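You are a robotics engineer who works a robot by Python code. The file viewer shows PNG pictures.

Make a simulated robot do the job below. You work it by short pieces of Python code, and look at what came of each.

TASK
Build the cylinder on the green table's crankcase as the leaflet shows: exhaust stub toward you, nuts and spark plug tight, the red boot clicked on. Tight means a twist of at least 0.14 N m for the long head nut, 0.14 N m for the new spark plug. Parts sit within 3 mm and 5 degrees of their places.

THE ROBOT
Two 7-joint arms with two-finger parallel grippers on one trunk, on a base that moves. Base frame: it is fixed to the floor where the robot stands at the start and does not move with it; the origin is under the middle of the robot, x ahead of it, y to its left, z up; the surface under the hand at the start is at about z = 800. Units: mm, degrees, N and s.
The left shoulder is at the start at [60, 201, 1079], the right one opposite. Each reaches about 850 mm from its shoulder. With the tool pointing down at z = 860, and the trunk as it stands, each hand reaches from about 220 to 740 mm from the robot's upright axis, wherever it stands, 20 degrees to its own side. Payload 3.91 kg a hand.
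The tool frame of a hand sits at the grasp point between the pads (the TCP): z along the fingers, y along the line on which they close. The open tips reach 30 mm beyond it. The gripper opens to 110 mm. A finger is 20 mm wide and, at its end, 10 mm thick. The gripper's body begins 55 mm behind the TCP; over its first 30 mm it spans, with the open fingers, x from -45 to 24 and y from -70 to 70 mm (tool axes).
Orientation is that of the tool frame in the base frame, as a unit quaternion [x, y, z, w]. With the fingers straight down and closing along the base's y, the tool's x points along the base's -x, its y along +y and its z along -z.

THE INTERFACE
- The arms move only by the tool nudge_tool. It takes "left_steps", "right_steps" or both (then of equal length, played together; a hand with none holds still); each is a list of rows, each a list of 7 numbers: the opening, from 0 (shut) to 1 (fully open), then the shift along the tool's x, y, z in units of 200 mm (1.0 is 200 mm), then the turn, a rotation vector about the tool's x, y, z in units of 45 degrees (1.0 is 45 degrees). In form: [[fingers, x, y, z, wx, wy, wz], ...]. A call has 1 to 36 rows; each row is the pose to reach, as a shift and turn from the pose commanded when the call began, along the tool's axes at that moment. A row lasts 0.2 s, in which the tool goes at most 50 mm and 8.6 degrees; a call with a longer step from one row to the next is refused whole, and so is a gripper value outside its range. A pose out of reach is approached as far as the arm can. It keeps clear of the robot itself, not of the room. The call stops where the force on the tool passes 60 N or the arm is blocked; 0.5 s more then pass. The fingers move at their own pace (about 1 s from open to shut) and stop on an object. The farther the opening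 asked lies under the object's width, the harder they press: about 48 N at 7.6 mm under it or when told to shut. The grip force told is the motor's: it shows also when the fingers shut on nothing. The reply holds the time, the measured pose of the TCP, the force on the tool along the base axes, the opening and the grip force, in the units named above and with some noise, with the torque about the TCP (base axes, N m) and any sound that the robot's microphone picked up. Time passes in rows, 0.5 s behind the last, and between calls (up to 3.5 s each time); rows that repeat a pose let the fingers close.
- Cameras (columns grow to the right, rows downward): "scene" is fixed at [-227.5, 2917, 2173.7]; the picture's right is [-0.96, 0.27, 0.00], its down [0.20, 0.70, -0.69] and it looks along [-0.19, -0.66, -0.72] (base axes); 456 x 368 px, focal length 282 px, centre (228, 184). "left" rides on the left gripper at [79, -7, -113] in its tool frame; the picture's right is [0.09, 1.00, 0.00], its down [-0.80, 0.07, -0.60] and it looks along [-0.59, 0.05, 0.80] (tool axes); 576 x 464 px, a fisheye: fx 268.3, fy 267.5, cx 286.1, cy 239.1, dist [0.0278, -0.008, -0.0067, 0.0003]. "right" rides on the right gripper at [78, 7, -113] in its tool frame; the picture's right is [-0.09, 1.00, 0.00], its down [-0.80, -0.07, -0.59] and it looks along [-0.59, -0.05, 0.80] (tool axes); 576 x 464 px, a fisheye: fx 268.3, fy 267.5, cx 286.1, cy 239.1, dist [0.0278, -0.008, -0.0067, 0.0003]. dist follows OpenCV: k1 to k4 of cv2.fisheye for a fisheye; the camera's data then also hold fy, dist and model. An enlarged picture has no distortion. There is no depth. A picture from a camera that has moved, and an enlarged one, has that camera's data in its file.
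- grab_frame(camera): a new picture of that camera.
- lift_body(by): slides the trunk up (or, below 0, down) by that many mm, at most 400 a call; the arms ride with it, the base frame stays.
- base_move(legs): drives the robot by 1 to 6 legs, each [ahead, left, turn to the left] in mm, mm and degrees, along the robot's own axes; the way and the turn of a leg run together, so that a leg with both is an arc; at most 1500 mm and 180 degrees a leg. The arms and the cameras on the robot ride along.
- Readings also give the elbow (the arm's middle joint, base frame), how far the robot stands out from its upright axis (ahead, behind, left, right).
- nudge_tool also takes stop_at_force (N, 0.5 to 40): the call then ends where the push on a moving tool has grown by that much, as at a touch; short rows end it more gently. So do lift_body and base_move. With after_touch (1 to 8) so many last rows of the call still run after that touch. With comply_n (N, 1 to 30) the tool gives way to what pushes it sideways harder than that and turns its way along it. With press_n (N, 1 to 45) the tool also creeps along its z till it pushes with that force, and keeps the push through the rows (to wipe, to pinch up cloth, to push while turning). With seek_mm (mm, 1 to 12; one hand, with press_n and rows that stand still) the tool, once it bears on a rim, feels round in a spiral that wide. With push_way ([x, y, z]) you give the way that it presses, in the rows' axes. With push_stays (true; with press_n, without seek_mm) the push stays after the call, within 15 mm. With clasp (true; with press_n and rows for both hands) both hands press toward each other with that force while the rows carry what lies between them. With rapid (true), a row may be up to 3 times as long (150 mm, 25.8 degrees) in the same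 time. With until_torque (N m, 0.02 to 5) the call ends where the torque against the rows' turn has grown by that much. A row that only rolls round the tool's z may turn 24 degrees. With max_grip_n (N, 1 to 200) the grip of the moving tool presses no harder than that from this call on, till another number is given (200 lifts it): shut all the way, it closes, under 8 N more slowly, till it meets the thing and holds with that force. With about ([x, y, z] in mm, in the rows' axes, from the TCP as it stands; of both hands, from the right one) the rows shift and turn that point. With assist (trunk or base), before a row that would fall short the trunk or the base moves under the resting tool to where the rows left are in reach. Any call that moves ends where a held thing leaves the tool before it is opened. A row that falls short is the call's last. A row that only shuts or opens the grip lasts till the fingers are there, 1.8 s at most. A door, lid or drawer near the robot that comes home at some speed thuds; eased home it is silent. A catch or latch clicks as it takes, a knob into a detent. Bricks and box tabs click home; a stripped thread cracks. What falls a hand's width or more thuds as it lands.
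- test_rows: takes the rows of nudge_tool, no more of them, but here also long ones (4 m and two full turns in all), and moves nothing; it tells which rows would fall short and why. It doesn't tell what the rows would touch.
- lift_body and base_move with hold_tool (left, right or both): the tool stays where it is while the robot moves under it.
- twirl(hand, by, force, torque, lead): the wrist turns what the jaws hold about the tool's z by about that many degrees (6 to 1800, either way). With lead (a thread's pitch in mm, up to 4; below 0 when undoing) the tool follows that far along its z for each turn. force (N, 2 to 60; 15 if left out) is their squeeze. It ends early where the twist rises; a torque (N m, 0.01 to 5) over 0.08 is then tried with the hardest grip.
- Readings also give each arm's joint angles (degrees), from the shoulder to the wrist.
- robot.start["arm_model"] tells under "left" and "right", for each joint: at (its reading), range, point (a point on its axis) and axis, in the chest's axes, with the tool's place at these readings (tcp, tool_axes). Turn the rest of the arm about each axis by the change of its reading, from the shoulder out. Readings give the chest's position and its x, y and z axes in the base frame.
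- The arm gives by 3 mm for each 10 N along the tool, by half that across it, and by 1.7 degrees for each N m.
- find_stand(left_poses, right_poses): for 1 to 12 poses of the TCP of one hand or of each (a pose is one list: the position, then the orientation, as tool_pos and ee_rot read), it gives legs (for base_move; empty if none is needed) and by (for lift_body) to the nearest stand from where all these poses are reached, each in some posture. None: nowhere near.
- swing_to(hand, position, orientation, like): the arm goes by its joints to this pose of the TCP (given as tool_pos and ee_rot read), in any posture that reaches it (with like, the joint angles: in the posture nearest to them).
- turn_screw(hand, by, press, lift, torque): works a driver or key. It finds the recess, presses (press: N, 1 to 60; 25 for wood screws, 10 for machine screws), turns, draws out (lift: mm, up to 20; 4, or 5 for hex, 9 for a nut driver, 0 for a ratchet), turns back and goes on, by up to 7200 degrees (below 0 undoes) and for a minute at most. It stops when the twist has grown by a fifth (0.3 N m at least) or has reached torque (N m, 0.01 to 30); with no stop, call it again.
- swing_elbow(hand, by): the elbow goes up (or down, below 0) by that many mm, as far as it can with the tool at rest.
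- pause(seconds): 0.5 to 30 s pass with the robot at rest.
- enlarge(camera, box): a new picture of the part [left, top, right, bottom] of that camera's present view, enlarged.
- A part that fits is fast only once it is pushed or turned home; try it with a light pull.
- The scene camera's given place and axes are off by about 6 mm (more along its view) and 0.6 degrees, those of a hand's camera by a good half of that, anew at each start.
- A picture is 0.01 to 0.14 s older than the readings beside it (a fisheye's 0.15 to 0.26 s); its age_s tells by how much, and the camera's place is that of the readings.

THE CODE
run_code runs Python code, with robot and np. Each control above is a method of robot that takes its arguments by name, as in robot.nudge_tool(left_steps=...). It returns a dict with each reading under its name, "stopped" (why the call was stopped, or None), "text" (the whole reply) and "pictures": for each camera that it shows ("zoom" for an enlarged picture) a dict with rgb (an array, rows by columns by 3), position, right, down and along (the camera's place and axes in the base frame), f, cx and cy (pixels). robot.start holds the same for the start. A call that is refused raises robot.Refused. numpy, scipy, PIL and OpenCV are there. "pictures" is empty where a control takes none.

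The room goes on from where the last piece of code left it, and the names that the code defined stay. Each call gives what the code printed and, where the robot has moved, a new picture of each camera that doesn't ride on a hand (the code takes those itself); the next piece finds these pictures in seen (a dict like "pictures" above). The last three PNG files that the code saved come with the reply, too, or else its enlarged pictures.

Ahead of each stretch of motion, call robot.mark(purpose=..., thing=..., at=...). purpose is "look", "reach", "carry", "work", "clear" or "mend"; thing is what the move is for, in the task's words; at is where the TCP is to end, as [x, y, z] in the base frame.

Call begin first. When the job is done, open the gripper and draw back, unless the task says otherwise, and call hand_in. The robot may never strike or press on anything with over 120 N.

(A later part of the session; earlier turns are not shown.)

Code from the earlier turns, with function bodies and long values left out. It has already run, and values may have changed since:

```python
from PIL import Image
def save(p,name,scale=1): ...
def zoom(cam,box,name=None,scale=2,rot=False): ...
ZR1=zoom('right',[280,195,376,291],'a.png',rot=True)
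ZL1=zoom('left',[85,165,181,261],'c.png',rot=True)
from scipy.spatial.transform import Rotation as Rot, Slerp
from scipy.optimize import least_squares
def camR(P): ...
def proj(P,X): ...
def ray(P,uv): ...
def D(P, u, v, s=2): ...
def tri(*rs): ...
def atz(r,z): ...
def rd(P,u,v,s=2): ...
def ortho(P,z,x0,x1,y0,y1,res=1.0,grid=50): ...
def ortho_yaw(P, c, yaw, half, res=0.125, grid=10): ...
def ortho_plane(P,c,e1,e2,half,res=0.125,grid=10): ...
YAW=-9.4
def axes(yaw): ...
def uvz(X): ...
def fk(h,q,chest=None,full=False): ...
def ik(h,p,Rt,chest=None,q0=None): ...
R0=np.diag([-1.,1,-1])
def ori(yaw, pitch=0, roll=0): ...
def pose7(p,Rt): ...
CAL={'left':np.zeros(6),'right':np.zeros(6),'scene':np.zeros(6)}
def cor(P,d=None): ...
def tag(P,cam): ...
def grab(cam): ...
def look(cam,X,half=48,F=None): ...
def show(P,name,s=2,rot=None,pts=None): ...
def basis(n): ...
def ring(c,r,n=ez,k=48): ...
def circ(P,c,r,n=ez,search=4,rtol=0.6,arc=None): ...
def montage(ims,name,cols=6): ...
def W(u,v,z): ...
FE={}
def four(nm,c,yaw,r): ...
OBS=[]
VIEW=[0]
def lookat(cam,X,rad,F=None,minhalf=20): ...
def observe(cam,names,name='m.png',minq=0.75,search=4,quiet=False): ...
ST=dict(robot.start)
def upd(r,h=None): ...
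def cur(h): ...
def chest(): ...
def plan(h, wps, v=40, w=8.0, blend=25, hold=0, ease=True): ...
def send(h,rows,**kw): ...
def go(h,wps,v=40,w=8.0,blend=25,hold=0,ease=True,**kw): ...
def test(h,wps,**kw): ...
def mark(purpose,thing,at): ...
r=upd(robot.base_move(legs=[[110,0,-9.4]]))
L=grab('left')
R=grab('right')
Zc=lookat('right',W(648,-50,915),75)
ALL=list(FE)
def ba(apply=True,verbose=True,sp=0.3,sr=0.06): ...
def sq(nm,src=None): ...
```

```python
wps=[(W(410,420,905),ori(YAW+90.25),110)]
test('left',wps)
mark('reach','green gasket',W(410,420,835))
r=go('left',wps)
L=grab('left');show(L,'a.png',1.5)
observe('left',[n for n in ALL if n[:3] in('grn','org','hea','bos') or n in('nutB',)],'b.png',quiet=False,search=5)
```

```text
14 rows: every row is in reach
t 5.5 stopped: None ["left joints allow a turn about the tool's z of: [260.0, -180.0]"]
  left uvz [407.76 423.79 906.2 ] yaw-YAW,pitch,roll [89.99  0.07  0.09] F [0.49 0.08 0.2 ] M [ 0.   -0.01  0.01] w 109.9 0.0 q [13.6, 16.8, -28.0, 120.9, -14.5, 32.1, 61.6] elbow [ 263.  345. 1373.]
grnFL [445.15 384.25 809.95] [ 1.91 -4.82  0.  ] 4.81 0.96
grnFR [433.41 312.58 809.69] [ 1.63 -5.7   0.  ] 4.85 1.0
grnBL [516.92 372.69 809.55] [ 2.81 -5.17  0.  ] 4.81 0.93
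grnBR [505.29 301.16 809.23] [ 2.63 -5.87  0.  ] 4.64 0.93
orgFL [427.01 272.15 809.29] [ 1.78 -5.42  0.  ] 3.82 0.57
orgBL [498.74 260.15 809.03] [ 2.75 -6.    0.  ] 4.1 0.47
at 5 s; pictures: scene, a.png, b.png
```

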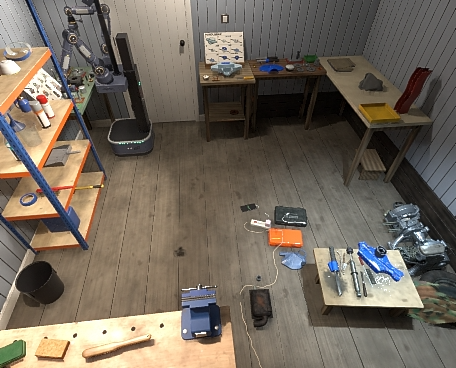

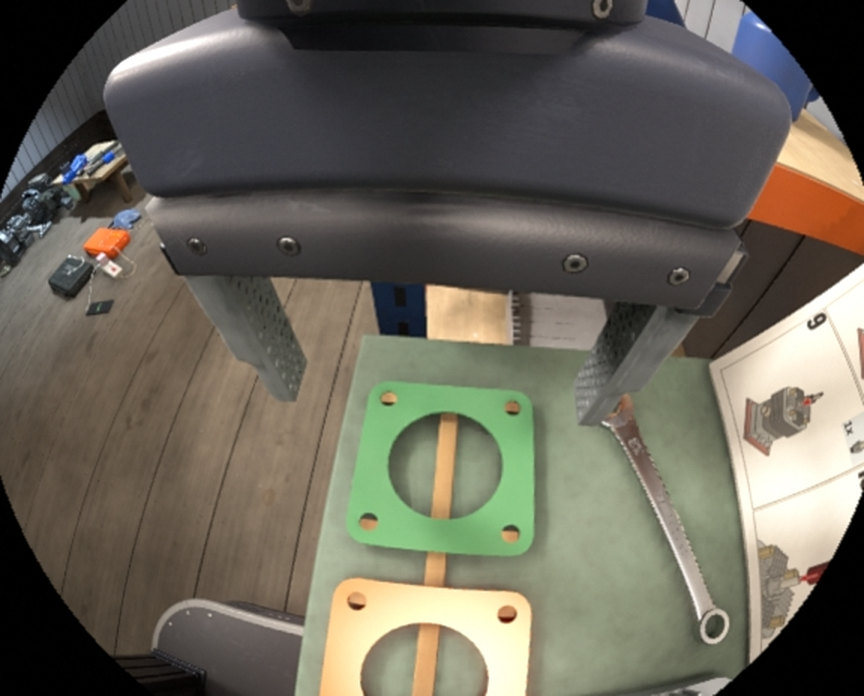

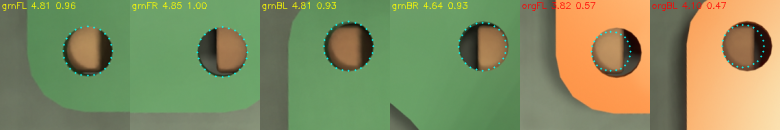

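```python
OBS[:]=[o for o in OBS if o['view']!=5]; VIEW[0]=4
observe('left',[n for n in ALL if n[:3] in('grn','org')],'a.png',quiet=False,search=8)
VV=ba()
for n in('bar','head','grn','org'): sq(n)
def T(h,x,y,z): p,Rt=cur(h); return p+Rt@np.array([x,y,z],float)
def inT(h,X): p,Rt=cur(h); return Rt.T@(np.array(X)-p)
L=grab('left');print(inT('left',L['p0']),cur('left')[1].T@L['R0'])
ims=[];ZF={}
for s in(1,-1):
    Z=lookat('left',T('left',0,55*s,20),22,L);ZF[s]=Z
    ims.append(show(Z,None,1,pts=[T('left',x,55*s,z) for x in(-10,10) for z in(0,10,20,30)]+[T('left',10,65*s,30)]))
Image.fromarray(np.hstack(ims)).save('b.png')
Z=look('scene',T('left',0,0,-50),18);show(Z,'c.png',2)
```

```text
grnFL [445.15 384.25 809.95] [ 1.91 -4.82  0.  ] 4.81 0.96
grnFR [433.41 312.58 809.69] [ 1.63 -5.7   0.  ] 4.85 1.0
grnBL [516.92 372.7  809.55] [ 2.81 -5.16  0.  ] 4.81 0.93
grnBR [505.27 300.91 809.23] [ 2.62 -6.12  0.  ] 4.82 0.97
orgFL [426.57 271.1  809.29] [ 1.34 -6.48  0.  ] 4.84 1.0
orgBL [498.58 259.36 809.03] [ 2.59 -6.79  0.  ] 4.83 1.0
left [-2.26  3.23  4.69  0.21  0.18 -0.04] sd [0.89 1.36 1.88 0.12 0.1  0.11]
right [-3.01  1.15  5.17  0.07  0.31  0.19] sd [1.27 1.49 1.94 0.12 0.11 0.11]
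res med/max 0.045 0.16 orgFL 3
 view 1 [-0.09  0.66  0.39 -0.06 -0.    0.03]
 view 2 [-0.06 -0.24  0.17  0.05 -0.05 -0.06]
 view 3 [-0.   -0.49 -0.59  0.09 -0.   -0.  ]
 view 4 [ 0.01  0.25 -0.14 -0.05  0.07  0.07]
 view 5 [ 0.06 -0.12  0.22 -0.02  0.01 -0.03]
bar [501.66  11.98 883.65] yaw-YAW -5.3 pitch 71.34 71.31 z [883.93 883.5  883.8  883.39]
head [529.93 236.3  813.91] yaw-YAW -0.02 pitch 71.23 71.16 z [814.26 813.48 814.35 813.53]
grn [414.7  417.79 811.95] yaw-YAW -0.06 pitch 71.25 71.16 z [812.17 811.73 812.24 811.65]
org [414.65 305.46 811.31] yaw-YAW -0.01 pitch 71.25 71.1 z [811.78 811.08 811.62 810.75]
[  79.48   -6.84 -113.01] [[ 0.09 -0.8  -0.59]
 [ 1.    0.07  0.05]
 [-0.   -0.59  0.81]]
at 5 s; pictures: a.png, b.png, c.png
```

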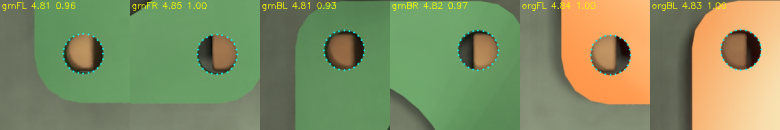

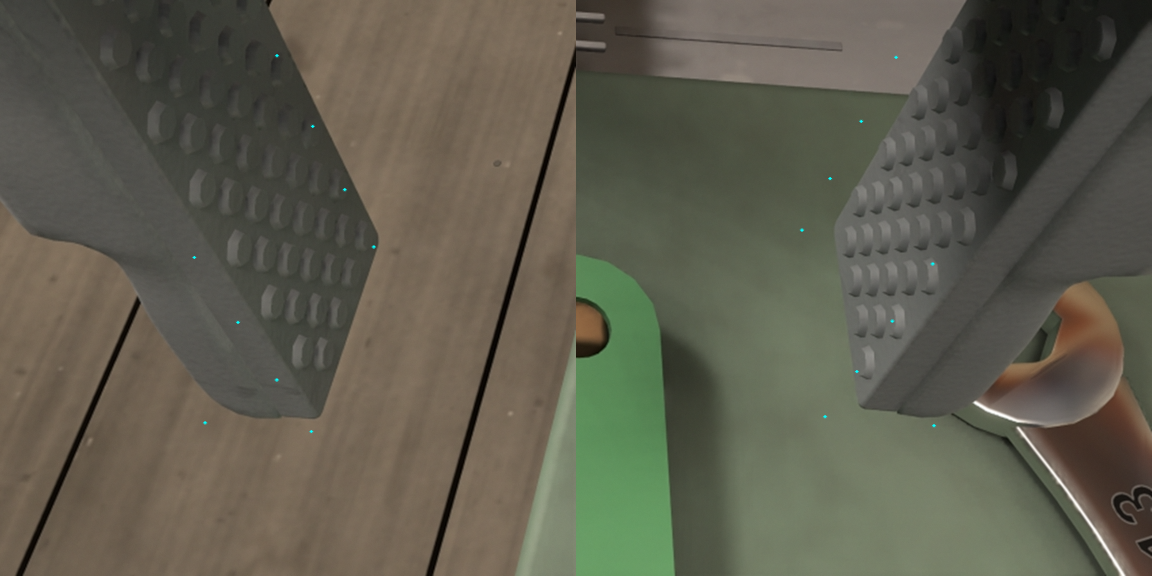

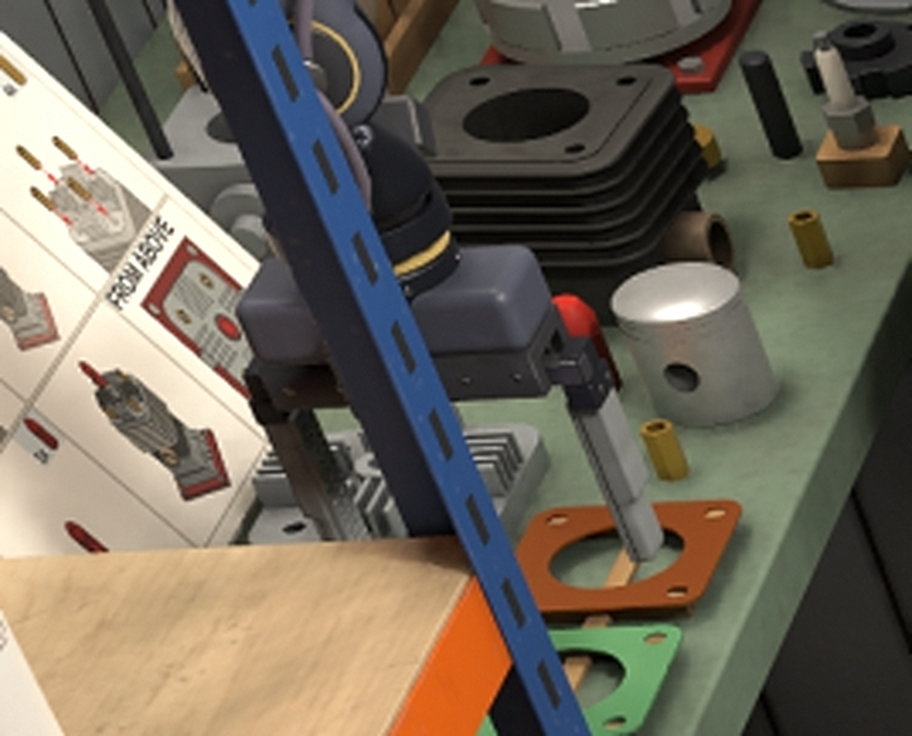

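```python
TOBS=[]
def tobs(Z,nm,uv):
    d=np.array([(uv[0]-Z['cx'])/Z['f'],(uv[1]-Z['cy'])/Z['f'],1]);TOBS.append(dict(cam=Z['cam'],nm=nm,d=d/np.linalg.norm(d)))
MT={}
for h in('left','right'):
    F=grab(h); MT[h]=(inT(h,F['p0']),cur(h)[1].T@F['R0']); print(MT[h][0],MT[h][1].round(4).tolist())
vis=[]
for h,pp in(('left',[(246,558),(385,577),(766,599),(889,597)]),('right',[(250,607),(367,608),(738,590),(878,573)])):
    F=grab(h);p,Rt=cur(h)
    for i,(u,v) in enumerate(pp):
        o,d=ray(F,(u/2,v/2)); t=(22-(o-p)@Rt[:,0])/(d@Rt[:,0]);X=o+t*d
        Z=lookat(h,X,5,F);C,rr,q,vv=circ(Z,X,2.0,Rt[:,0],search=1,rtol=0.3);print(h,i,inT(h,C),rr,q);vis.append(vv); tobs(Z,'s%d'%i,proj(Z,C)[0])
montage(vis,'a.png',4)
ZT={};ims=[]
for h in('left','right'):
    F=grab(h)
    for s in(1,-1):
        Z=lookat(h,T(h,0,56*s,30),13,F);ZT[h,s]=Z;im=show(Z,None,1); ims.append((255*(im/255)**0.6).astype('uint8'))
montage(ims,'b.png',2)
```

```text
[  79.48   -6.84 -113.01] [[0.0881, -0.8022, -0.5906], [0.9961, 0.07, 0.0536], [-0.0017, -0.593, 0.8052]]
[  76.87    6.65 -113.25] [[-0.0884, -0.8011, -0.592], [0.9961, -0.0708, -0.053], [0.0006, -0.5944, 0.8042]]
left 0 [ 22.   -49.47 -64.47] 1.9728869082574585 0.9166666666666666
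left 1 [ 22.   -28.3  -64.57] 1.9808516228577966 1.0
left 2 [ 22.    23.41 -64.78] 2.1529040070293495 0.7777777777777778
left 3 [ 22.    44.61 -64.8 ] 2.2249994428192967 0.9583333333333334
right 0 [ 22.   -47.91 -66.23] 1.8308309860634395 1.0
right 1 [ 22.   -28.16 -66.28] 1.8146119639338207 1.0
right 2 [ 22.    20.   -66.75] 2.1613779777170268 0.75
right 3 [ 22.    39.81 -66.83] 2.1649093241231108 0.7638888888888888
at 5 s; pictures: a.png, b.png
```

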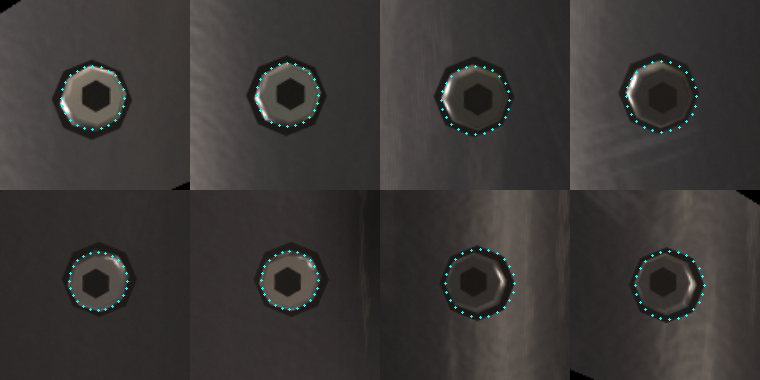

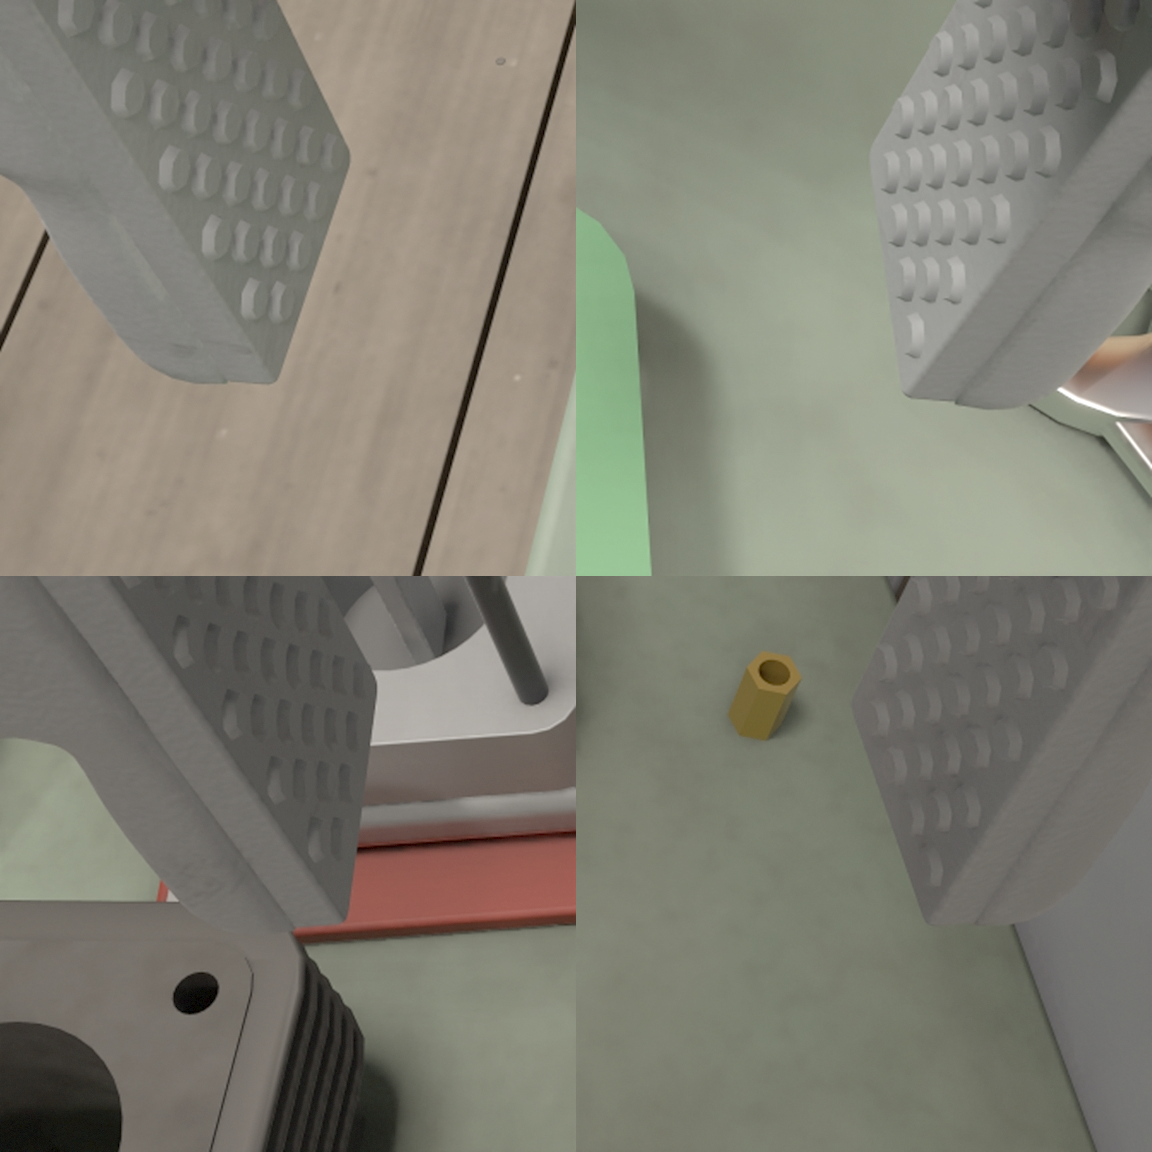

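```python
TOBS.clear()
hx={'left':[(96,96),(100.5,94),(98,99),(93,97.5)],'right':[(96,93.5),(97.5,92),(93.5,92.5),(94.5,92.5)]}
for h,pp in(('left',[(246,558),(385,577),(766,599),(889,597)]),('right',[(250,607),(367,608),(738,590),(878,573)])):
    F=grab(h);p,Rt=cur(h);e1,e2=basis(Rt[:,0])
    for i,(u,v) in enumerate(pp):
        o,d=ray(F,(u/2,v/2)); t=(22-(o-p)@Rt[:,0])/(d@Rt[:,0]);X=o+t*d
        Z=lookat(h,X,5,F);C=X+(95-hx[h][i][1])*12/190*e1+(95-hx[h][i][0])*12/190*e2; tobs(Z,'s%d'%i,proj(Z,C)[0])
for (h,s),(fa,ne) in {('left',1):((351,155),(276,385)),('left',-1):((293,153),(328,399)),('right',1):((379,107),(346,347)),('right',-1):((275,130),(351,348))}.items():
    Z=ZT[h,s];tobs(Z,'f%d'%s,D(Z,*fa,1));tobs(Z,'n%d'%s,D(Z,*ne,1))
def orth(M): U,_,Vt=np.linalg.svd(M); return U@Vt
MT={'left':(np.array([79.2,-7.1,-113.0]),orth(R0@np.array([[-0.0891,0.996,0.0013],[0.8015,0.071,0.5938],[0.5913,0.0539,-0.8047]]).T+MT['left'][1])),
    'right':(np.array([77.7,7.0,-113.1]),orth(R0@np.array([[0.0891,0.996,0.0015],[0.8008,-0.0725,0.5945],[0.5923,-0.0518,-0.8041]]).T+MT['right'][1]))}
TG=np.array([22,27.5,50,-64,9.5,55,30.])
def ba(apply=True,verbose=True,sp=1.0,sr=0.15):
    names=sorted({o['nm'] for o in OBS}); views=sorted({o['view'] for o in OBS}); ni={n:i for i,n in enumerate(names)};vi={v:i for i,v in enumerate(views)}
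    ci=np.array([0 if o['cam']=='left' else 1 for o in OBS]);fi=np.array([ni[o['nm']] for o in OBS]);wi=np.array([vi[o['view']] for o in OBS])
    p0=np.array([o['p0'] for o in OBS]);Rs=np.array([o['R0'] for o in OBS]);d=np.array([o['d'] for o in OBS]);X0=np.array([FE[n][0] for n in names]);nf=len(names)
    tc=np.array([0,-5,137.]); pre=np.array([o['view']<=2 for o in OBS])
    groups=[[ni[n] for n in names if n.startswith(g)] for g in('nut','bar','head',('grn','org'),'stud')];groups=[g for g in groups if len(g)>1]
    def f(x,raw=False):
        c=x[:12].reshape(2,6);g=x[12:19];od=x[19:22];X=x[22:22+3*nf].reshape(-1,3);V=x[22+3*nf:].reshape(-1,6)
        Y=X[fi].copy();Y[pre]=Rot.from_euler('z',od[2],degrees=True).apply(Y[pre])+[od[0],od[1],0]
        q=np.einsum('nji,nj->ni',Rs,Y-p0)
        q=Rot.from_rotvec(-np.radians(V[wi,3:])).apply(q-V[wi,:3]-tc)+tc
        q=Rot.from_rotvec(-np.radians(c[ci,3:])).apply(q-c[ci,:3]); dist=np.linalg.norm(q,axis=1,keepdims=True)
        e=(q/dist-d)*dist
        pts={'s0':(g[0],-g[2],g[3]),'s1':(g[0],-g[1],g[3]),'s2':(g[0],g[1],g[3]),'s3':(g[0],g[2],g[3]),'f1':(-g[4],g[5],g[6]),'n1':(g[4],g[5],g[6]),'f-1':(-g[4],-g[5],g[6]),'n-1':(g[4],-g[5],g[6])}
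        te=[];Rc=[Rot.from_rotvec(np.radians(cc[3:])).as_matrix() for cc in c]
        for o in TOBS:
            k=0 if o['cam']=='left' else 1;mp,mR=MT[o['cam']];w=Rc[k].T@(mR.T@(np.array(pts[o['nm']])-mp)-c[k,:3]);n=np.linalg.norm(w);te.append((w-o['d']*n)/(0.05 if o['nm'][0]=='s' else 0.15))
        te=np.array(te)
        if raw: return e,te
        e=e/(0.04+dist*2e-4); n=np.linalg.norm(e,axis=1,keepdims=True); e=e*np.sqrt(np.log1p((n/2.5)**2)+1e-12)/(n/2.5+1e-6)
        return np.r_[e.ravel(),te.ravel(),(g-TG)/[5,5,5,5,1,.25,.3],od/[2,2,.3],(c/[2.5,2.5,4,.3,.3,.3]).ravel(),(V/([sp]*3+[sr]*3)).ravel(),(X-X0).ravel()/30,np.concatenate([(X[k,2]-X[k,2].mean())/0.1 for k in groups])]
    s=least_squares(f,np.r_[CAL['left'],CAL['right'],TG,0,0,0,X0.ravel(),np.zeros(6*len(views))]);x=s.x
    sd=np.sqrt(np.diag(np.linalg.inv(s.jac.T@s.jac)));e,te=f(x,True);e=np.linalg.norm(e,axis=1)
    print('left',x[:6],'sd',sd[:6]);print('right',x[6:12],'sd',sd[6:12]);print('g',x[12:19],'odo',x[19:22],'te',np.abs(te).max().round(2));print('res med/max',np.median(e).round(3),e.max().round(2),OBS[e.argmax()]['nm'],OBS[e.argmax()]['view'])
    V=x[22+3*nf:].reshape(-1,6)
    if verbose:
        for v in views[-8:]:
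            o=[o for o in OBS if o['view']==v][0]; print(' view',v,o['cam'],uvz(o['R0']@V[vi[v],:3]),uvz(o['R0']@V[vi[v],3:]))
    if apply:
        CAL['left']=x[:6];CAL['right']=x[6:12]
        for n in names: FE[n][0]=x[22:22+3*nf].reshape(-1,3)[ni[n]]
    return {v:V[vi[v]] for v in views}
VV=ba()
for n in('bar','head','grn','org'): sq(n)
for n in ['boss','nutA','nutB','nutC','nutD','boot']: print(n,uvz(FE[n][0]))
def tcp(h,F=None):
    F=F or grab(h); mp,mR=MT[h]; Rt=F['R0']@mR.T; return F['p0']-Rt@mp,Rt
def eul(Rt): e=Rot.from_matrix(Rt@R0).as_euler('ZYX',degrees=True); return np.array([e[0]-YAW,-e[1],e[2]])
for h in('left','right'): p,Rt=tcp(h);print(uvz(p),eul(Rt),uvz(cur(h)[0]))
print(ST['text'])
```

```text
left [ 0.98  1.93  7.25  0.24 -0.14 -0.17] sd [0.15 0.32 0.69 0.09 0.06 0.04]
right [ 1.24 -1.81  4.84  0.01 -0.07  0.02] sd [0.21 0.32 0.7  0.1  0.07 0.04]
g [ 22.76  25.22  45.98 -62.79   9.56  55.27  29.94] odo [-1.04 -0.07 -0.03] te 1.15
res med/max 0.029 0.09 boss 4
 view 1 left [-0.05 -0.12  0.17] [-0.01  0.09 -0.05]
 view 2 right [ 0.3   0.18 -0.12] [-0.02  0.06  0.02]
 view 3 left [-2.42 -0.21  0.56] [-0.01  0.02  0.  ]
 view 4 right [0.87 0.28 0.82] [ 0.16 -0.09 -0.  ]
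 view 5 left [ 1.33 -0.14 -1.39] [-0.   -0.04  0.04]
bar [500.29  13.05 883.01] yaw-YAW -5.38 pitch 71.08 71.08 z [883.02 883.02 883.01 883.01]
head [528.91 236.33 811.81] yaw-YAW -0.13 pitch 71.08 71.06 z [811.82 811.81 811.81 811.82]
grn [414.23 417.6  808.64] yaw-YAW -0.1 pitch 71.05 71.08 z [808.64 808.64 808.64 808.64]
org [414.01 305.52 808.65] yaw-YAW -0.12 pitch 71.02 71.06 z [808.65 808.65 808.64 808.63]
boss [528.95 236.27 824.26]
nutA [393.25   5.25 822.08]
nutB [414.   212.51 822.08]
nutC [551.27 114.75 822.08]
nutD [ 656.63 -410.28  822.07]
boot [470.86 124.1  841.92]
[407.52 423.46 906.18] [89.96  0.05  0.1 ] [407.76 423.79 906.2 ]
[ 413.51 -212.58 1207.54] [ 0.24 -0.12 -0.07] [ 412.69 -212.15 1207.4 ]
time_s: 5.5
left_tool_pos: [471.5, 351.5, 906.2]
left_ee_rot: [-0.647, 0.763, 0.001, 0.0]
left_force: [0.5, 0.0, 0.2]
left_moment: [0.0, -0.01, 0.01]
left_grip_width: 109.9
left_finger_force: 0.0
left_joint angles: [13.6, 16.8, -28.0, 120.9, -14.5, 32.1, 61.6]
left_elbow: [315.6, 297.5, 1372.8]
right_tool_pos: [372.5, -276.7, 1207.4]
right_ee_rot: [0.08, 0.997, 0.0, -0.001]
right_force: [-0.2, 0.0, -0.1]
right_moment: [-0.01, 0.03, -0.03]
right_grip_width: 110.1
right_finger_force: 0.1
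right_joint angles: [-21.5, -8.6, -0.3, 101.2, -18.7, 94.8, 20.9]
right_elbow: [67.9, -338.6, 1385.7]
left joints allow a turn about the tool's z of: [260.0, -180.0]
trunk travel left (down, up): [-523.0, 67.0]
robot x, y, heading: [108.8, -8.5, -9.3]
stands out: [371.0, 287.0, 466.0, 406.0]
chest position: [109.0, -9.2, 1078.8]
chest axes: [[0.9872, -0.1594, -0.001], [0.1594, 0.9872, -0.0003], [0.001, 0.0001, 1.0]]
at 5 s; pictures: 191_zoom.png, 192_zoom.png, 193_zoom.png
```

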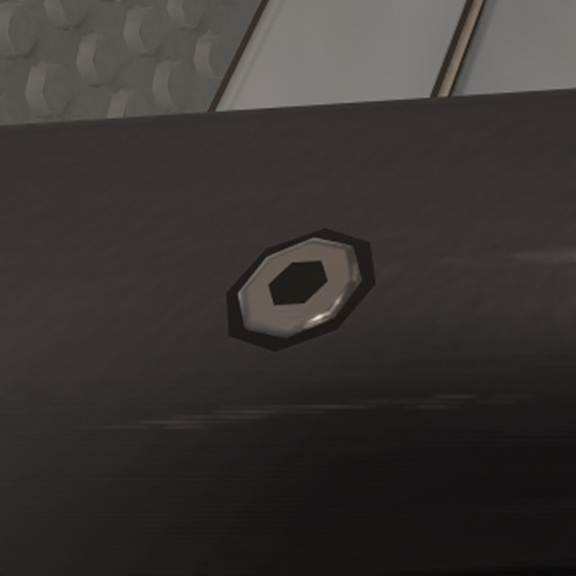

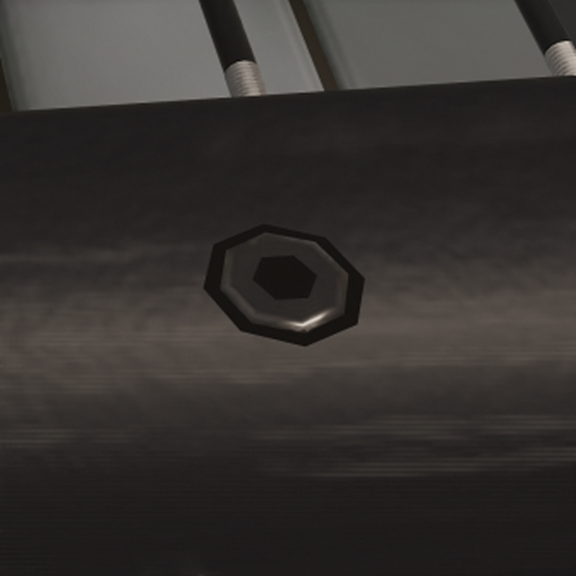

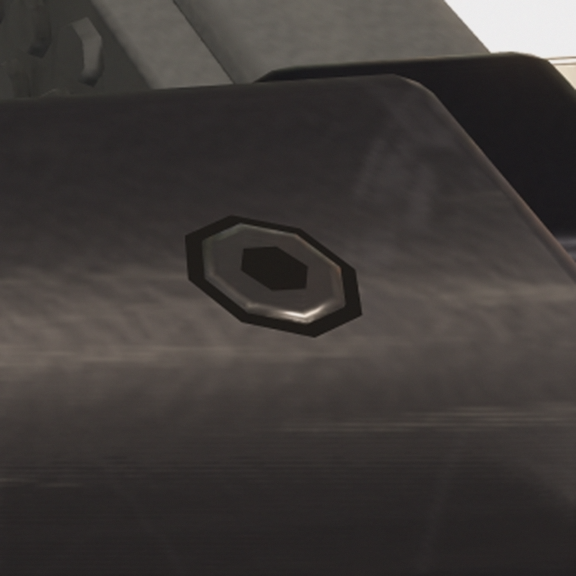

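```python
def setpose(h,p,Rt): ST[h+'_tool_pos']=list(p);ST[h+'_ee_rot']=list(Rot.from_matrix(Rt).as_quat())
VC={}
def locate(h,view=None,sr=0.08,use=True):
    ob=[o for o in OBS if o['view']==(view or VIEW[0])];assert ob[0]['cam']==h
    p0,Rn=ob[0]['p0'],ob[0]['R0'];mp,mR=MT[h];Rt=Rn@mR.T;p=p0-Rt@mp;c=CAL[h];Rc=Rot.from_rotvec(np.radians(c[3:])).as_matrix()
    X=np.array([FE[o['nm']][0] for o in ob]);d=np.array([o['d'] for o in ob])
    def f(x):
        R2=Rot.from_rotvec(np.radians(x[3:])).as_matrix()@Rt;q=(((X-p-x[:3])@R2-mp)@mR-c[:3])@Rc;n=np.linalg.norm(q,axis=1,keepdims=True)
        return np.r_[((q-d*n)/(0.05+2e-4*n)).ravel(),x[:3]/1.3,x[3:]/sr]
    s=least_squares(f,np.zeros(6),loss='soft_l1',f_scale=2);x=s.x;dR=Rot.from_rotvec(np.radians(x[3:])).as_matrix();R2=dR@Rt
    print('located',h,uvz(p+x[:3]),eul(R2),'corr',uvz(x[:3]),uvz(x[3:]),'maxres',np.abs(s.fun[:-6]).max().round(1),'n',len(ob))
    VC[h]=(p,x[:3],dR)
    if use:setpose(h,p+x[:3],R2)
    return p+x[:3],R2
def attach(P):
    # picture with camera placed by the current (located) tool pose
    h=P['cam'];p,Rt=cur(h);mp,mR=MT[h];Q=dict(P);Q['p0']=p+Rt@mp;Q['R0']=Rt@mR;return cor(Q)
locate('left')
c,y=sq('grn');tg=np.r_[c[:2],832.5]
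mark('reach','green gasket',tg)
r=go('left',[(tg+[0,0,35],ori(y),110),(tg,None,110)],v=25,stop_at_force=6)
observe('left',[n for n in ALL if n[:3] in('grn',)],'b.png',quiet=True);locate('left')
show(grab('left'),'a.png',1.5)
```

```text
located left [408.9  423.31 904.78] [90.    0.05  0.09] corr [ 1.38 -0.14 -1.4 ] [-0.   -0.01  0.03] maxres 0.2 n 6
grn [414.23 417.6  808.64] yaw-YAW -0.1 pitch 71.05 71.08 z [808.64 808.64 808.64 808.64]
t 9.8 stopped: stopped in row 15 (left hand): the force on the tool changed by as much as was asked; the commanded pose now lies on the row's line, as far along as the tool got ["left joints allow a turn about the tool's z of: [190.0, -270.0]", "stopped in row 15 (left hand): the force on the tool changed by as much as was asked; the commanded pose now lies on the row's line, as far along as the tool got"]
  left uvz [412.16 416.81 839.4 ] yaw-YAW,pitch,roll [ 0.23  0.14 -0.33] F [-1.35  0.79  1.4 ] M [-0.1   0.01 -0.02] w 109.9 0.1 q [32.6, 26.8, -9.0, 121.0, -29.7, 22.0, -13.6] elbow [ 296.  393. 1331.]
located left [412.97 417.27 839.7 ] [ 0.25  0.19 -0.58] corr [ 0.67  0.21 -0.19] [ 0.02 -0.01  0.05] maxres 0.8 n 4
at 10 s; pictures: scene, b.png, a.png
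```

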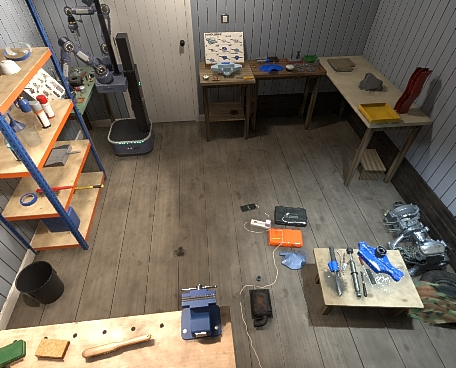

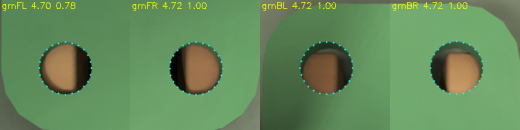

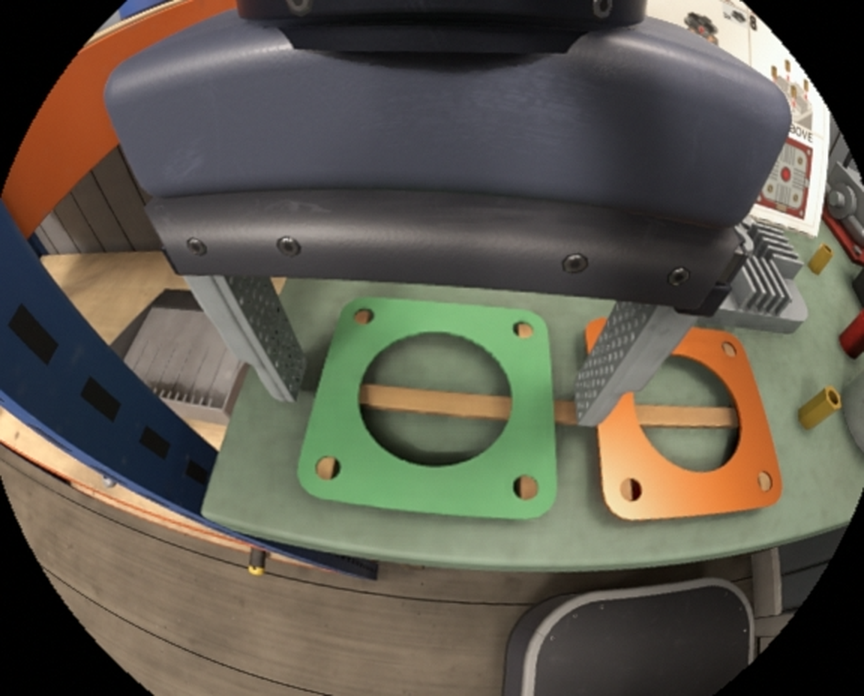

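```python
Z=attach(lookat('left',W(414,375,805),45));show(Z,'a.png',1.6)
Image.fromarray(ortho_yaw(Z,W(414.15,375,802),YAW,40,0.1)).save('b.png')
for n in('orgFL','orgFR','orgBR'):
    Z2=attach(lookat('left',FE[n][0],12));C,rr,q,v=circ(Z2,*FE[n]);print(n,uvz(C-FE[n][0]),rr,q)
```

```text
orgFL [-0.35 -0.34  0.  ] 4.726849223370922 1.0
orgFR [-0.21 -0.51  0.  ] 4.730465899822396 0.875
orgBR [-0.07 -0.34  0.  ] 4.723269640335931 0.9305555555555556
at 10 s; pictures: a.png, b.png
```

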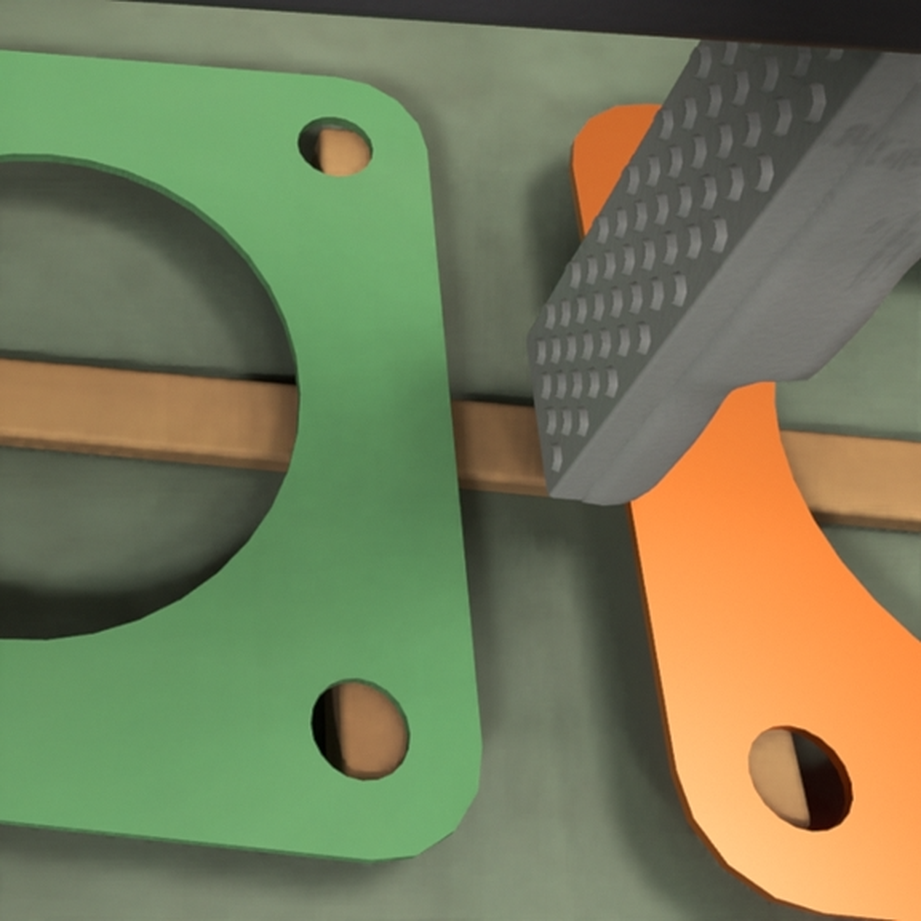

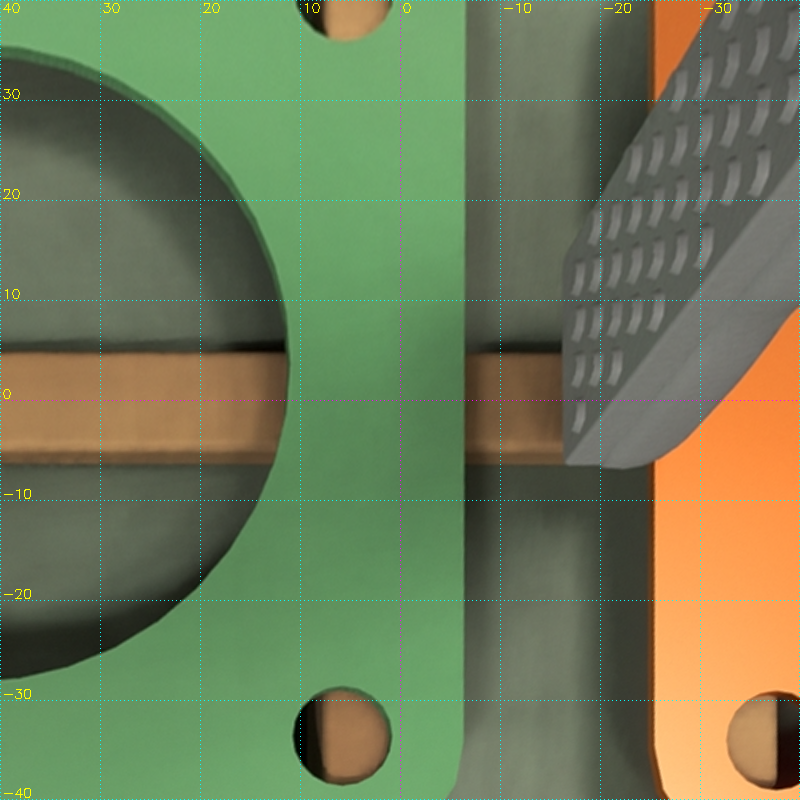

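```python
mark('reach','green gasket',tg)
tg=np.r_[c[:2],833.0]
rows=plan('left',[(tg,ori(y),102)],v=3)
rows=[[102/110,0,0,0,0,0,0]]+[[102/110]+r_[1:] for r_ in rows]
r=send('left',rows,stop_at_force=4)
observe('left',[n for n in ALL if n[:3] in('grn',)],'b.png',quiet=True);locate('left')
print(inT('left',c))
```

```text
t 11.7 stopped: stopped in row 6 (left hand): the force on the tool changed by as much as was asked; the commanded pose now lies on the row's line, as far along as the tool got ["left joints allow a turn about the tool's z of: [190.0, -270.0]", "stopped in row 6 (left hand): the force on the tool changed by as much as was asked; the commanded pose now lies on the row's line, as far along as the tool got"]
  left uvz [414.23 415.94 835.  ] yaw-YAW,pitch,roll [-0.   -0.25  0.21] F [-0.39  0.54 -0.2 ] M [ 0.   -0.01  0.03] w 101.9 0.0 q [30.8, 28.0, -10.6, 120.9, -31.0, 21.2, -11.8] elbow [ 305.  388. 1330.]
located left [414.66 416.54 834.65] [-0.06 -0.09  0.23] corr [-0.59  1.05 -1.19] [0.01 0.03 0.04] maxres 0.7 n 4
[ 0.39  0.96 26.01]
at 12 s; pictures: scene, b.png
```

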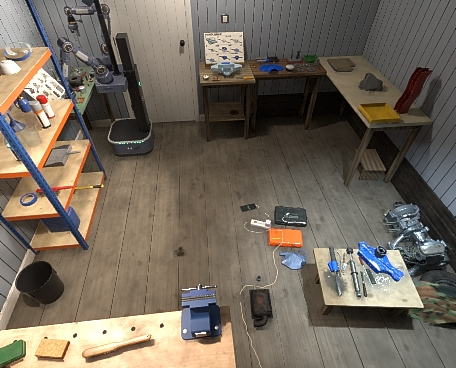

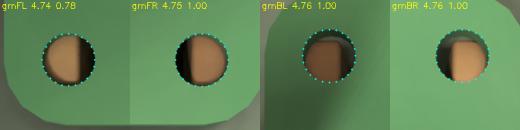

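```python
def grip(h,mm=0,force=None,n=1,shift=(0,0,0)):
    s=cur(h)[1].T@np.array(shift,float)/200
    kw={} if force is None else dict(max_grip_n=force)
    return send(h,[[mm/110,float(s[0]),float(s[1]),float(s[2]),0,0,0]]*n,**kw)
r=grip('left',0,18,n=2)
show(grab('left'),'a.png',1.2)
```

```text
t 13.4 stopped: None ["left joints allow a turn about the tool's z of: [190.0, -270.0]"]
  left uvz [414.23 415.33 835.2 ] yaw-YAW,pitch,roll [-0.12 -0.27  0.44] F [ 0.16 -0.99  2.1 ] M [-0.1  -0.08  0.  ] w 92.9 14.3 q [30.3, 28.2, -10.9, 120.8, -31.3, 21.1, -11.3] elbow [ 308.  389. 1329.]
at 13 s; pictures: scene, a.png
```

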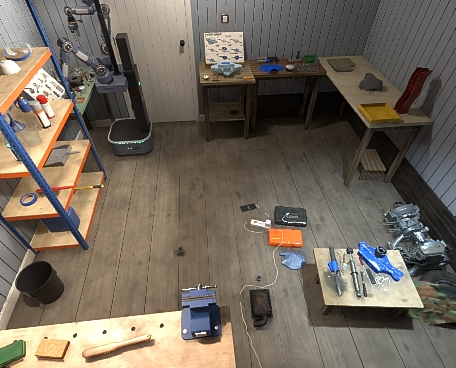

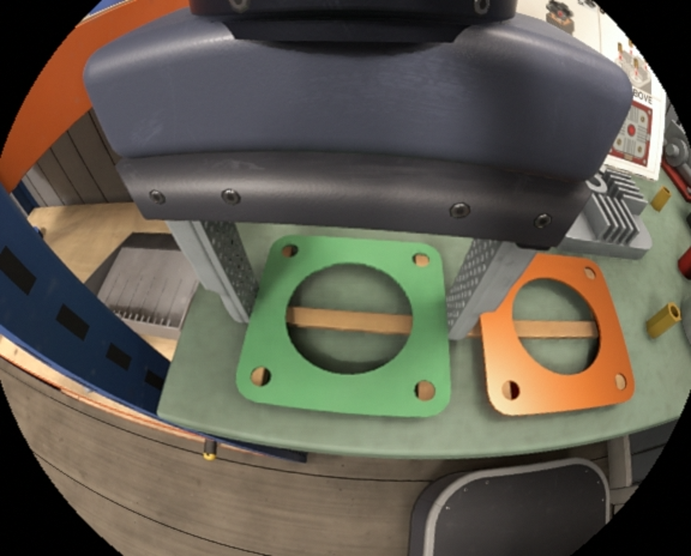

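```python
ZR1t=tag(ZR1,'right');ZL1t=tag(ZL1,'left');Zc=cor(Zc)
print(tri(rd(ZR1t,745,530),rd(ZL1t,585,686))); X,e=tri(rd(ZL1t,954,388),rd(Zc,578,398,1.6));print(uvz(X),e)
X0,_=tri(rd(ZR1t,745,530),rd(ZL1t,585,686));print(uvz(X0))
CC=X0+W(35.55+1,35.55,0)
mark('carry','green gasket',np.r_[CC[:2],890])
p,_=cur('left')
r=go('left',[(p+[0,0,70],None,None),(W(560,120,1025),ori(YAW-0.1),None),(np.r_[CC[:2],1020],None,None)],blend=40)
L=grab('left');show(L,'a.png',1.5)
Z=lookat('left',T('left',0,0,27),62);show(Z,'b.png',2)
```

```text
(array([ 592.56, -184.2 ,  857.89]), [0.44, 0.44])
[614.8  -85.38 972.25] [0.52, 0.52]
[614.69 -84.95 857.89]
t 18.1 stopped: None ["left joints allow a turn about the tool's z of: [230.0, -160.0]"]
  left uvz [ 650.79  -48.66 1023.9 ] yaw-YAW,pitch,roll [ 0.11 -0.01  0.11] F [ 0.03  0.41 -0.4 ] M [-0.01 -0.    0.01] w 92.9 14.4 q [-27.0, 56.9, 9.8, 58.9, -25.6, 77.5, 41.5] elbow [ 421.  153. 1298.]
at 18 s; pictures: scene, a.png, b.png
```

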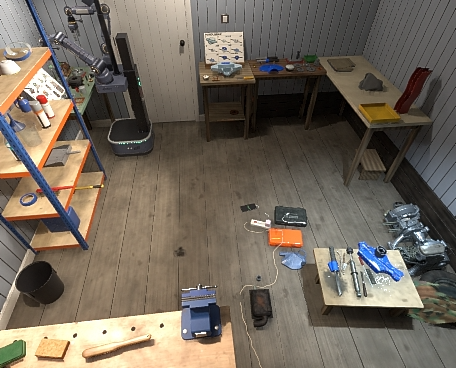

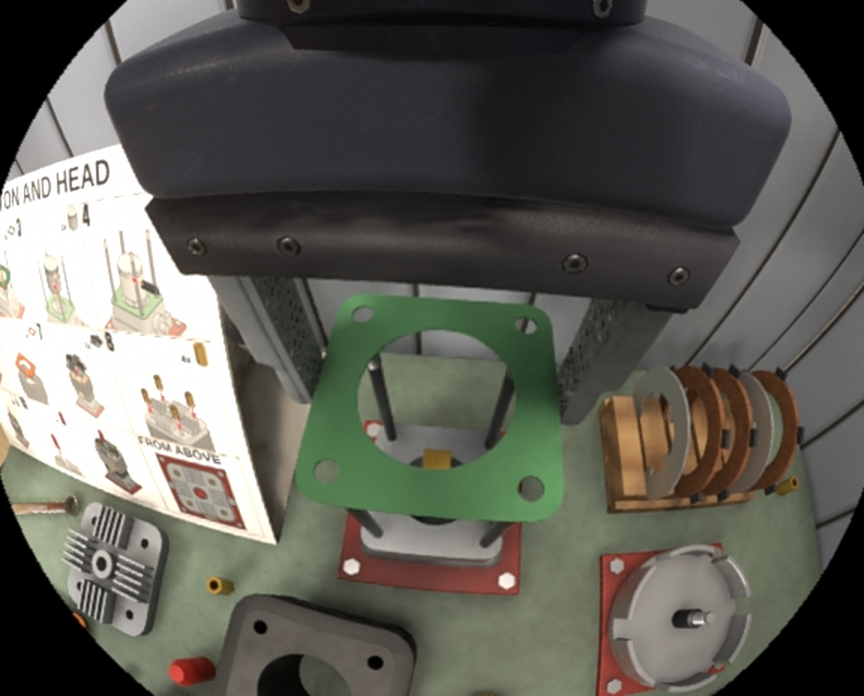

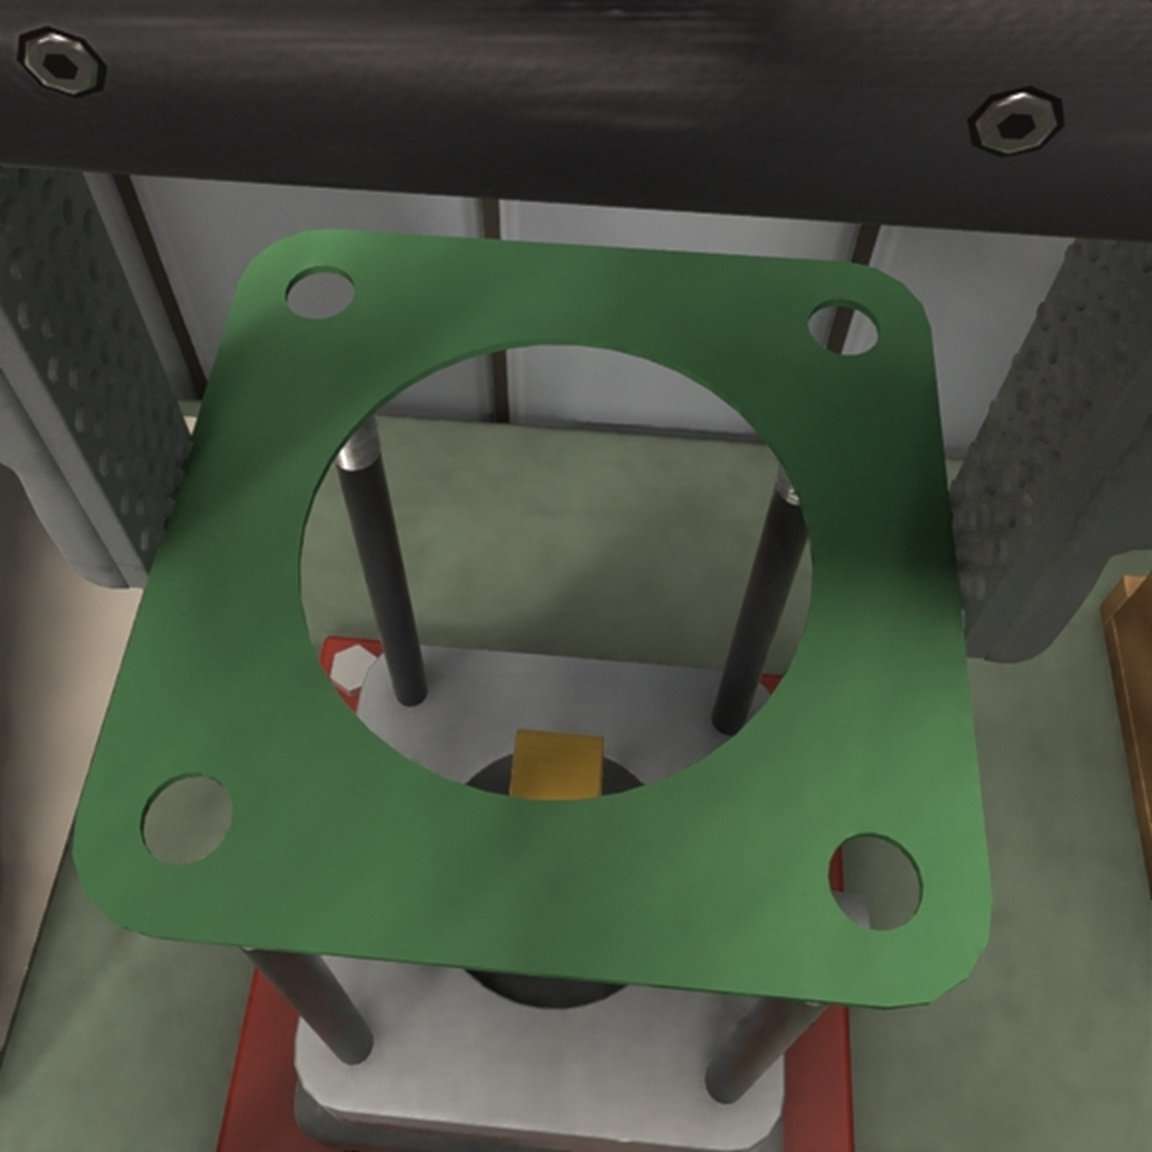

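```python
LM=[n for n in ALL if n[:3] not in('grn','org','cas')]
observe('right',[n for n in LM if n not in('headFL','headBL')],'c.png',quiet=True);locate('right')
observe('left',[n for n in LM if n not in('headFL','headBL')],'b.png',quiet=True);VV=ba();locate('left')
vis=[];SB={}
for k,(i,j) in dict(FL=(-1,1),FR=(-1,-1),BL=(1,1),BR=(1,-1)).items():
    X=CC+W(35.55*i-1,35.55*j,0);X[2]=858;Z=attach(lookat('left',X,10));dv=uvz(Z['position']-X);a=np.degrees(np.arctan2(dv[1],dv[0]))
    C,rr,q,v=circ(Z,X,4.0,search=2.5,rtol=0.2,arc=(a-80,a+80));print(k,uvz(C),rr,q);vis.append(v);SB['s'+k]=C
sq('s',SB)
def fitsq(h,cT,r,yawT=0,keys=('FL','FR','BL','BR'),half=35.535,search=3,free=True):
    # pose of a 4-hole part in the tool frame
    p,Rt=cur(h);rays=[];loc=[];vis=[];F=grab(h);Ry=Rot.from_euler('z',yawT,degrees=True).as_matrix()
    for k in keys:
        i,j=dict(FL=(-1,1),FR=(-1,-1),BL=(1,1),BR=(1,-1))[k];l=Ry@np.array([-i*half,j*half,0]);X=p+Rt@(np.array(cT)+l)
        Z=attach(lookat(h,X,r+search+4,F));C,rr,q,v=circ(Z,X,r,-Rt[:,2],search=search);vis.append(v);print(k,inT(h,C),round(rr,2),round(q,2))
        o=inT(h,Z['position']);d=inT(h,C)-o;rays.append((o,d/np.linalg.norm(d)));loc.append(l)
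    def f(x): return np.r_[np.concatenate([np.cross(x[:3]+Rot.from_rotvec(np.radians(x[3:])).apply(l)-o,d) for l,(o,d) in zip(loc,rays)])/0.05,x[3:5]/(5 if free else .01)]
    s=least_squares(f,np.r_[cT,0,0,0]);print('in tool',s.x,'res',np.abs(s.fun).max().round(1))
    return s.x[:3],Rot.from_rotvec(np.radians(s.x[3:])).as_matrix()@Ry,vis
gp,gR,v2=fitsq('left',[0.4,0,26.5],4.73)
montage(vis+v2,'a.png',4)
```

```text
located right [ 414.99 -213.32 1206.67] [ 0.26 -0.13  0.11] corr [ 1.13 -0.67  0.09] [ 0.09  0.05 -0.07] maxres 0.5 n 14
left [ 0.92  2.01  7.27  0.27 -0.12 -0.17] sd [0.14 0.28 0.67 0.08 0.05 0.03]
right [ 1.32 -1.76  4.86  0.03 -0.09  0.02] sd [0.18 0.28 0.68 0.08 0.06 0.03]
g [ 22.46  25.34  46.21 -62.57   9.56  55.27  29.95] odo [-0.82 -0.55 -0.02] te 1.11
res med/max 0.025 0.1 boss 4
 view 2 right [ 0.33  0.6  -0.11] [-0.02  0.05  0.03]
 view 3 left [-3.15 -0.1   0.56] [-0.03 -0.02 -0.03]
 view 4 right [0.35 1.15 0.86] [ 0.16 -0.1  -0.01]
 view 5 left [ 0.96 -0.44 -0.95] [-0.01 -0.    0.01]
 view 6 left [ 0.36 -0.29  0.39] [ 0.03 -0.04  0.03]
 view 7 left [-0.89  0.57 -0.57] [0.01 0.05 0.02]
 view 8 right [0.63 0.19 0.12] [ 0.09  0.03 -0.08]
 view 9 left [ 1.57 -1.25 -0.47] [ 0.07  0.06 -0.  ]
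located left [ 651.52  -48.47 1023.95] [-0.03  0.03  0.09] corr [ 1.54 -1.25 -0.45] [ 0.07  0.05 -0.  ] maxres 0.4 n 8
FL [614.21 -13.04 858.  ] 3.806326303431579 0.9444444444444444
FR [614.1  -84.21 858.  ] 3.836717484849952 0.9027777777777778
BL [685.34 -13.19 858.  ] 3.756820494075828 1.0
BR [685.1  -84.28 858.  ] 3.6716345496955713 0.9305555555555556
s [649.69 -48.68 858.  ] yaw-YAW -0.11 pitch 71.06 71.13 z [858. 858. 858. 858.]
FL [36.8  35.35 26.5 ] 4.47 0.96
FR [ 36.42 -35.66  26.5 ] 4.77 1.0
BL [-34.74  35.66  26.5 ] 4.74 0.83
BR [-35.24 -35.71  26.5 ] 4.77 0.79
in tool [ 1.05 -0.03 26.22  0.42 -0.57 -0.1 ] res 1.1
at 18 s; pictures: c.png, b.png, a.png
```

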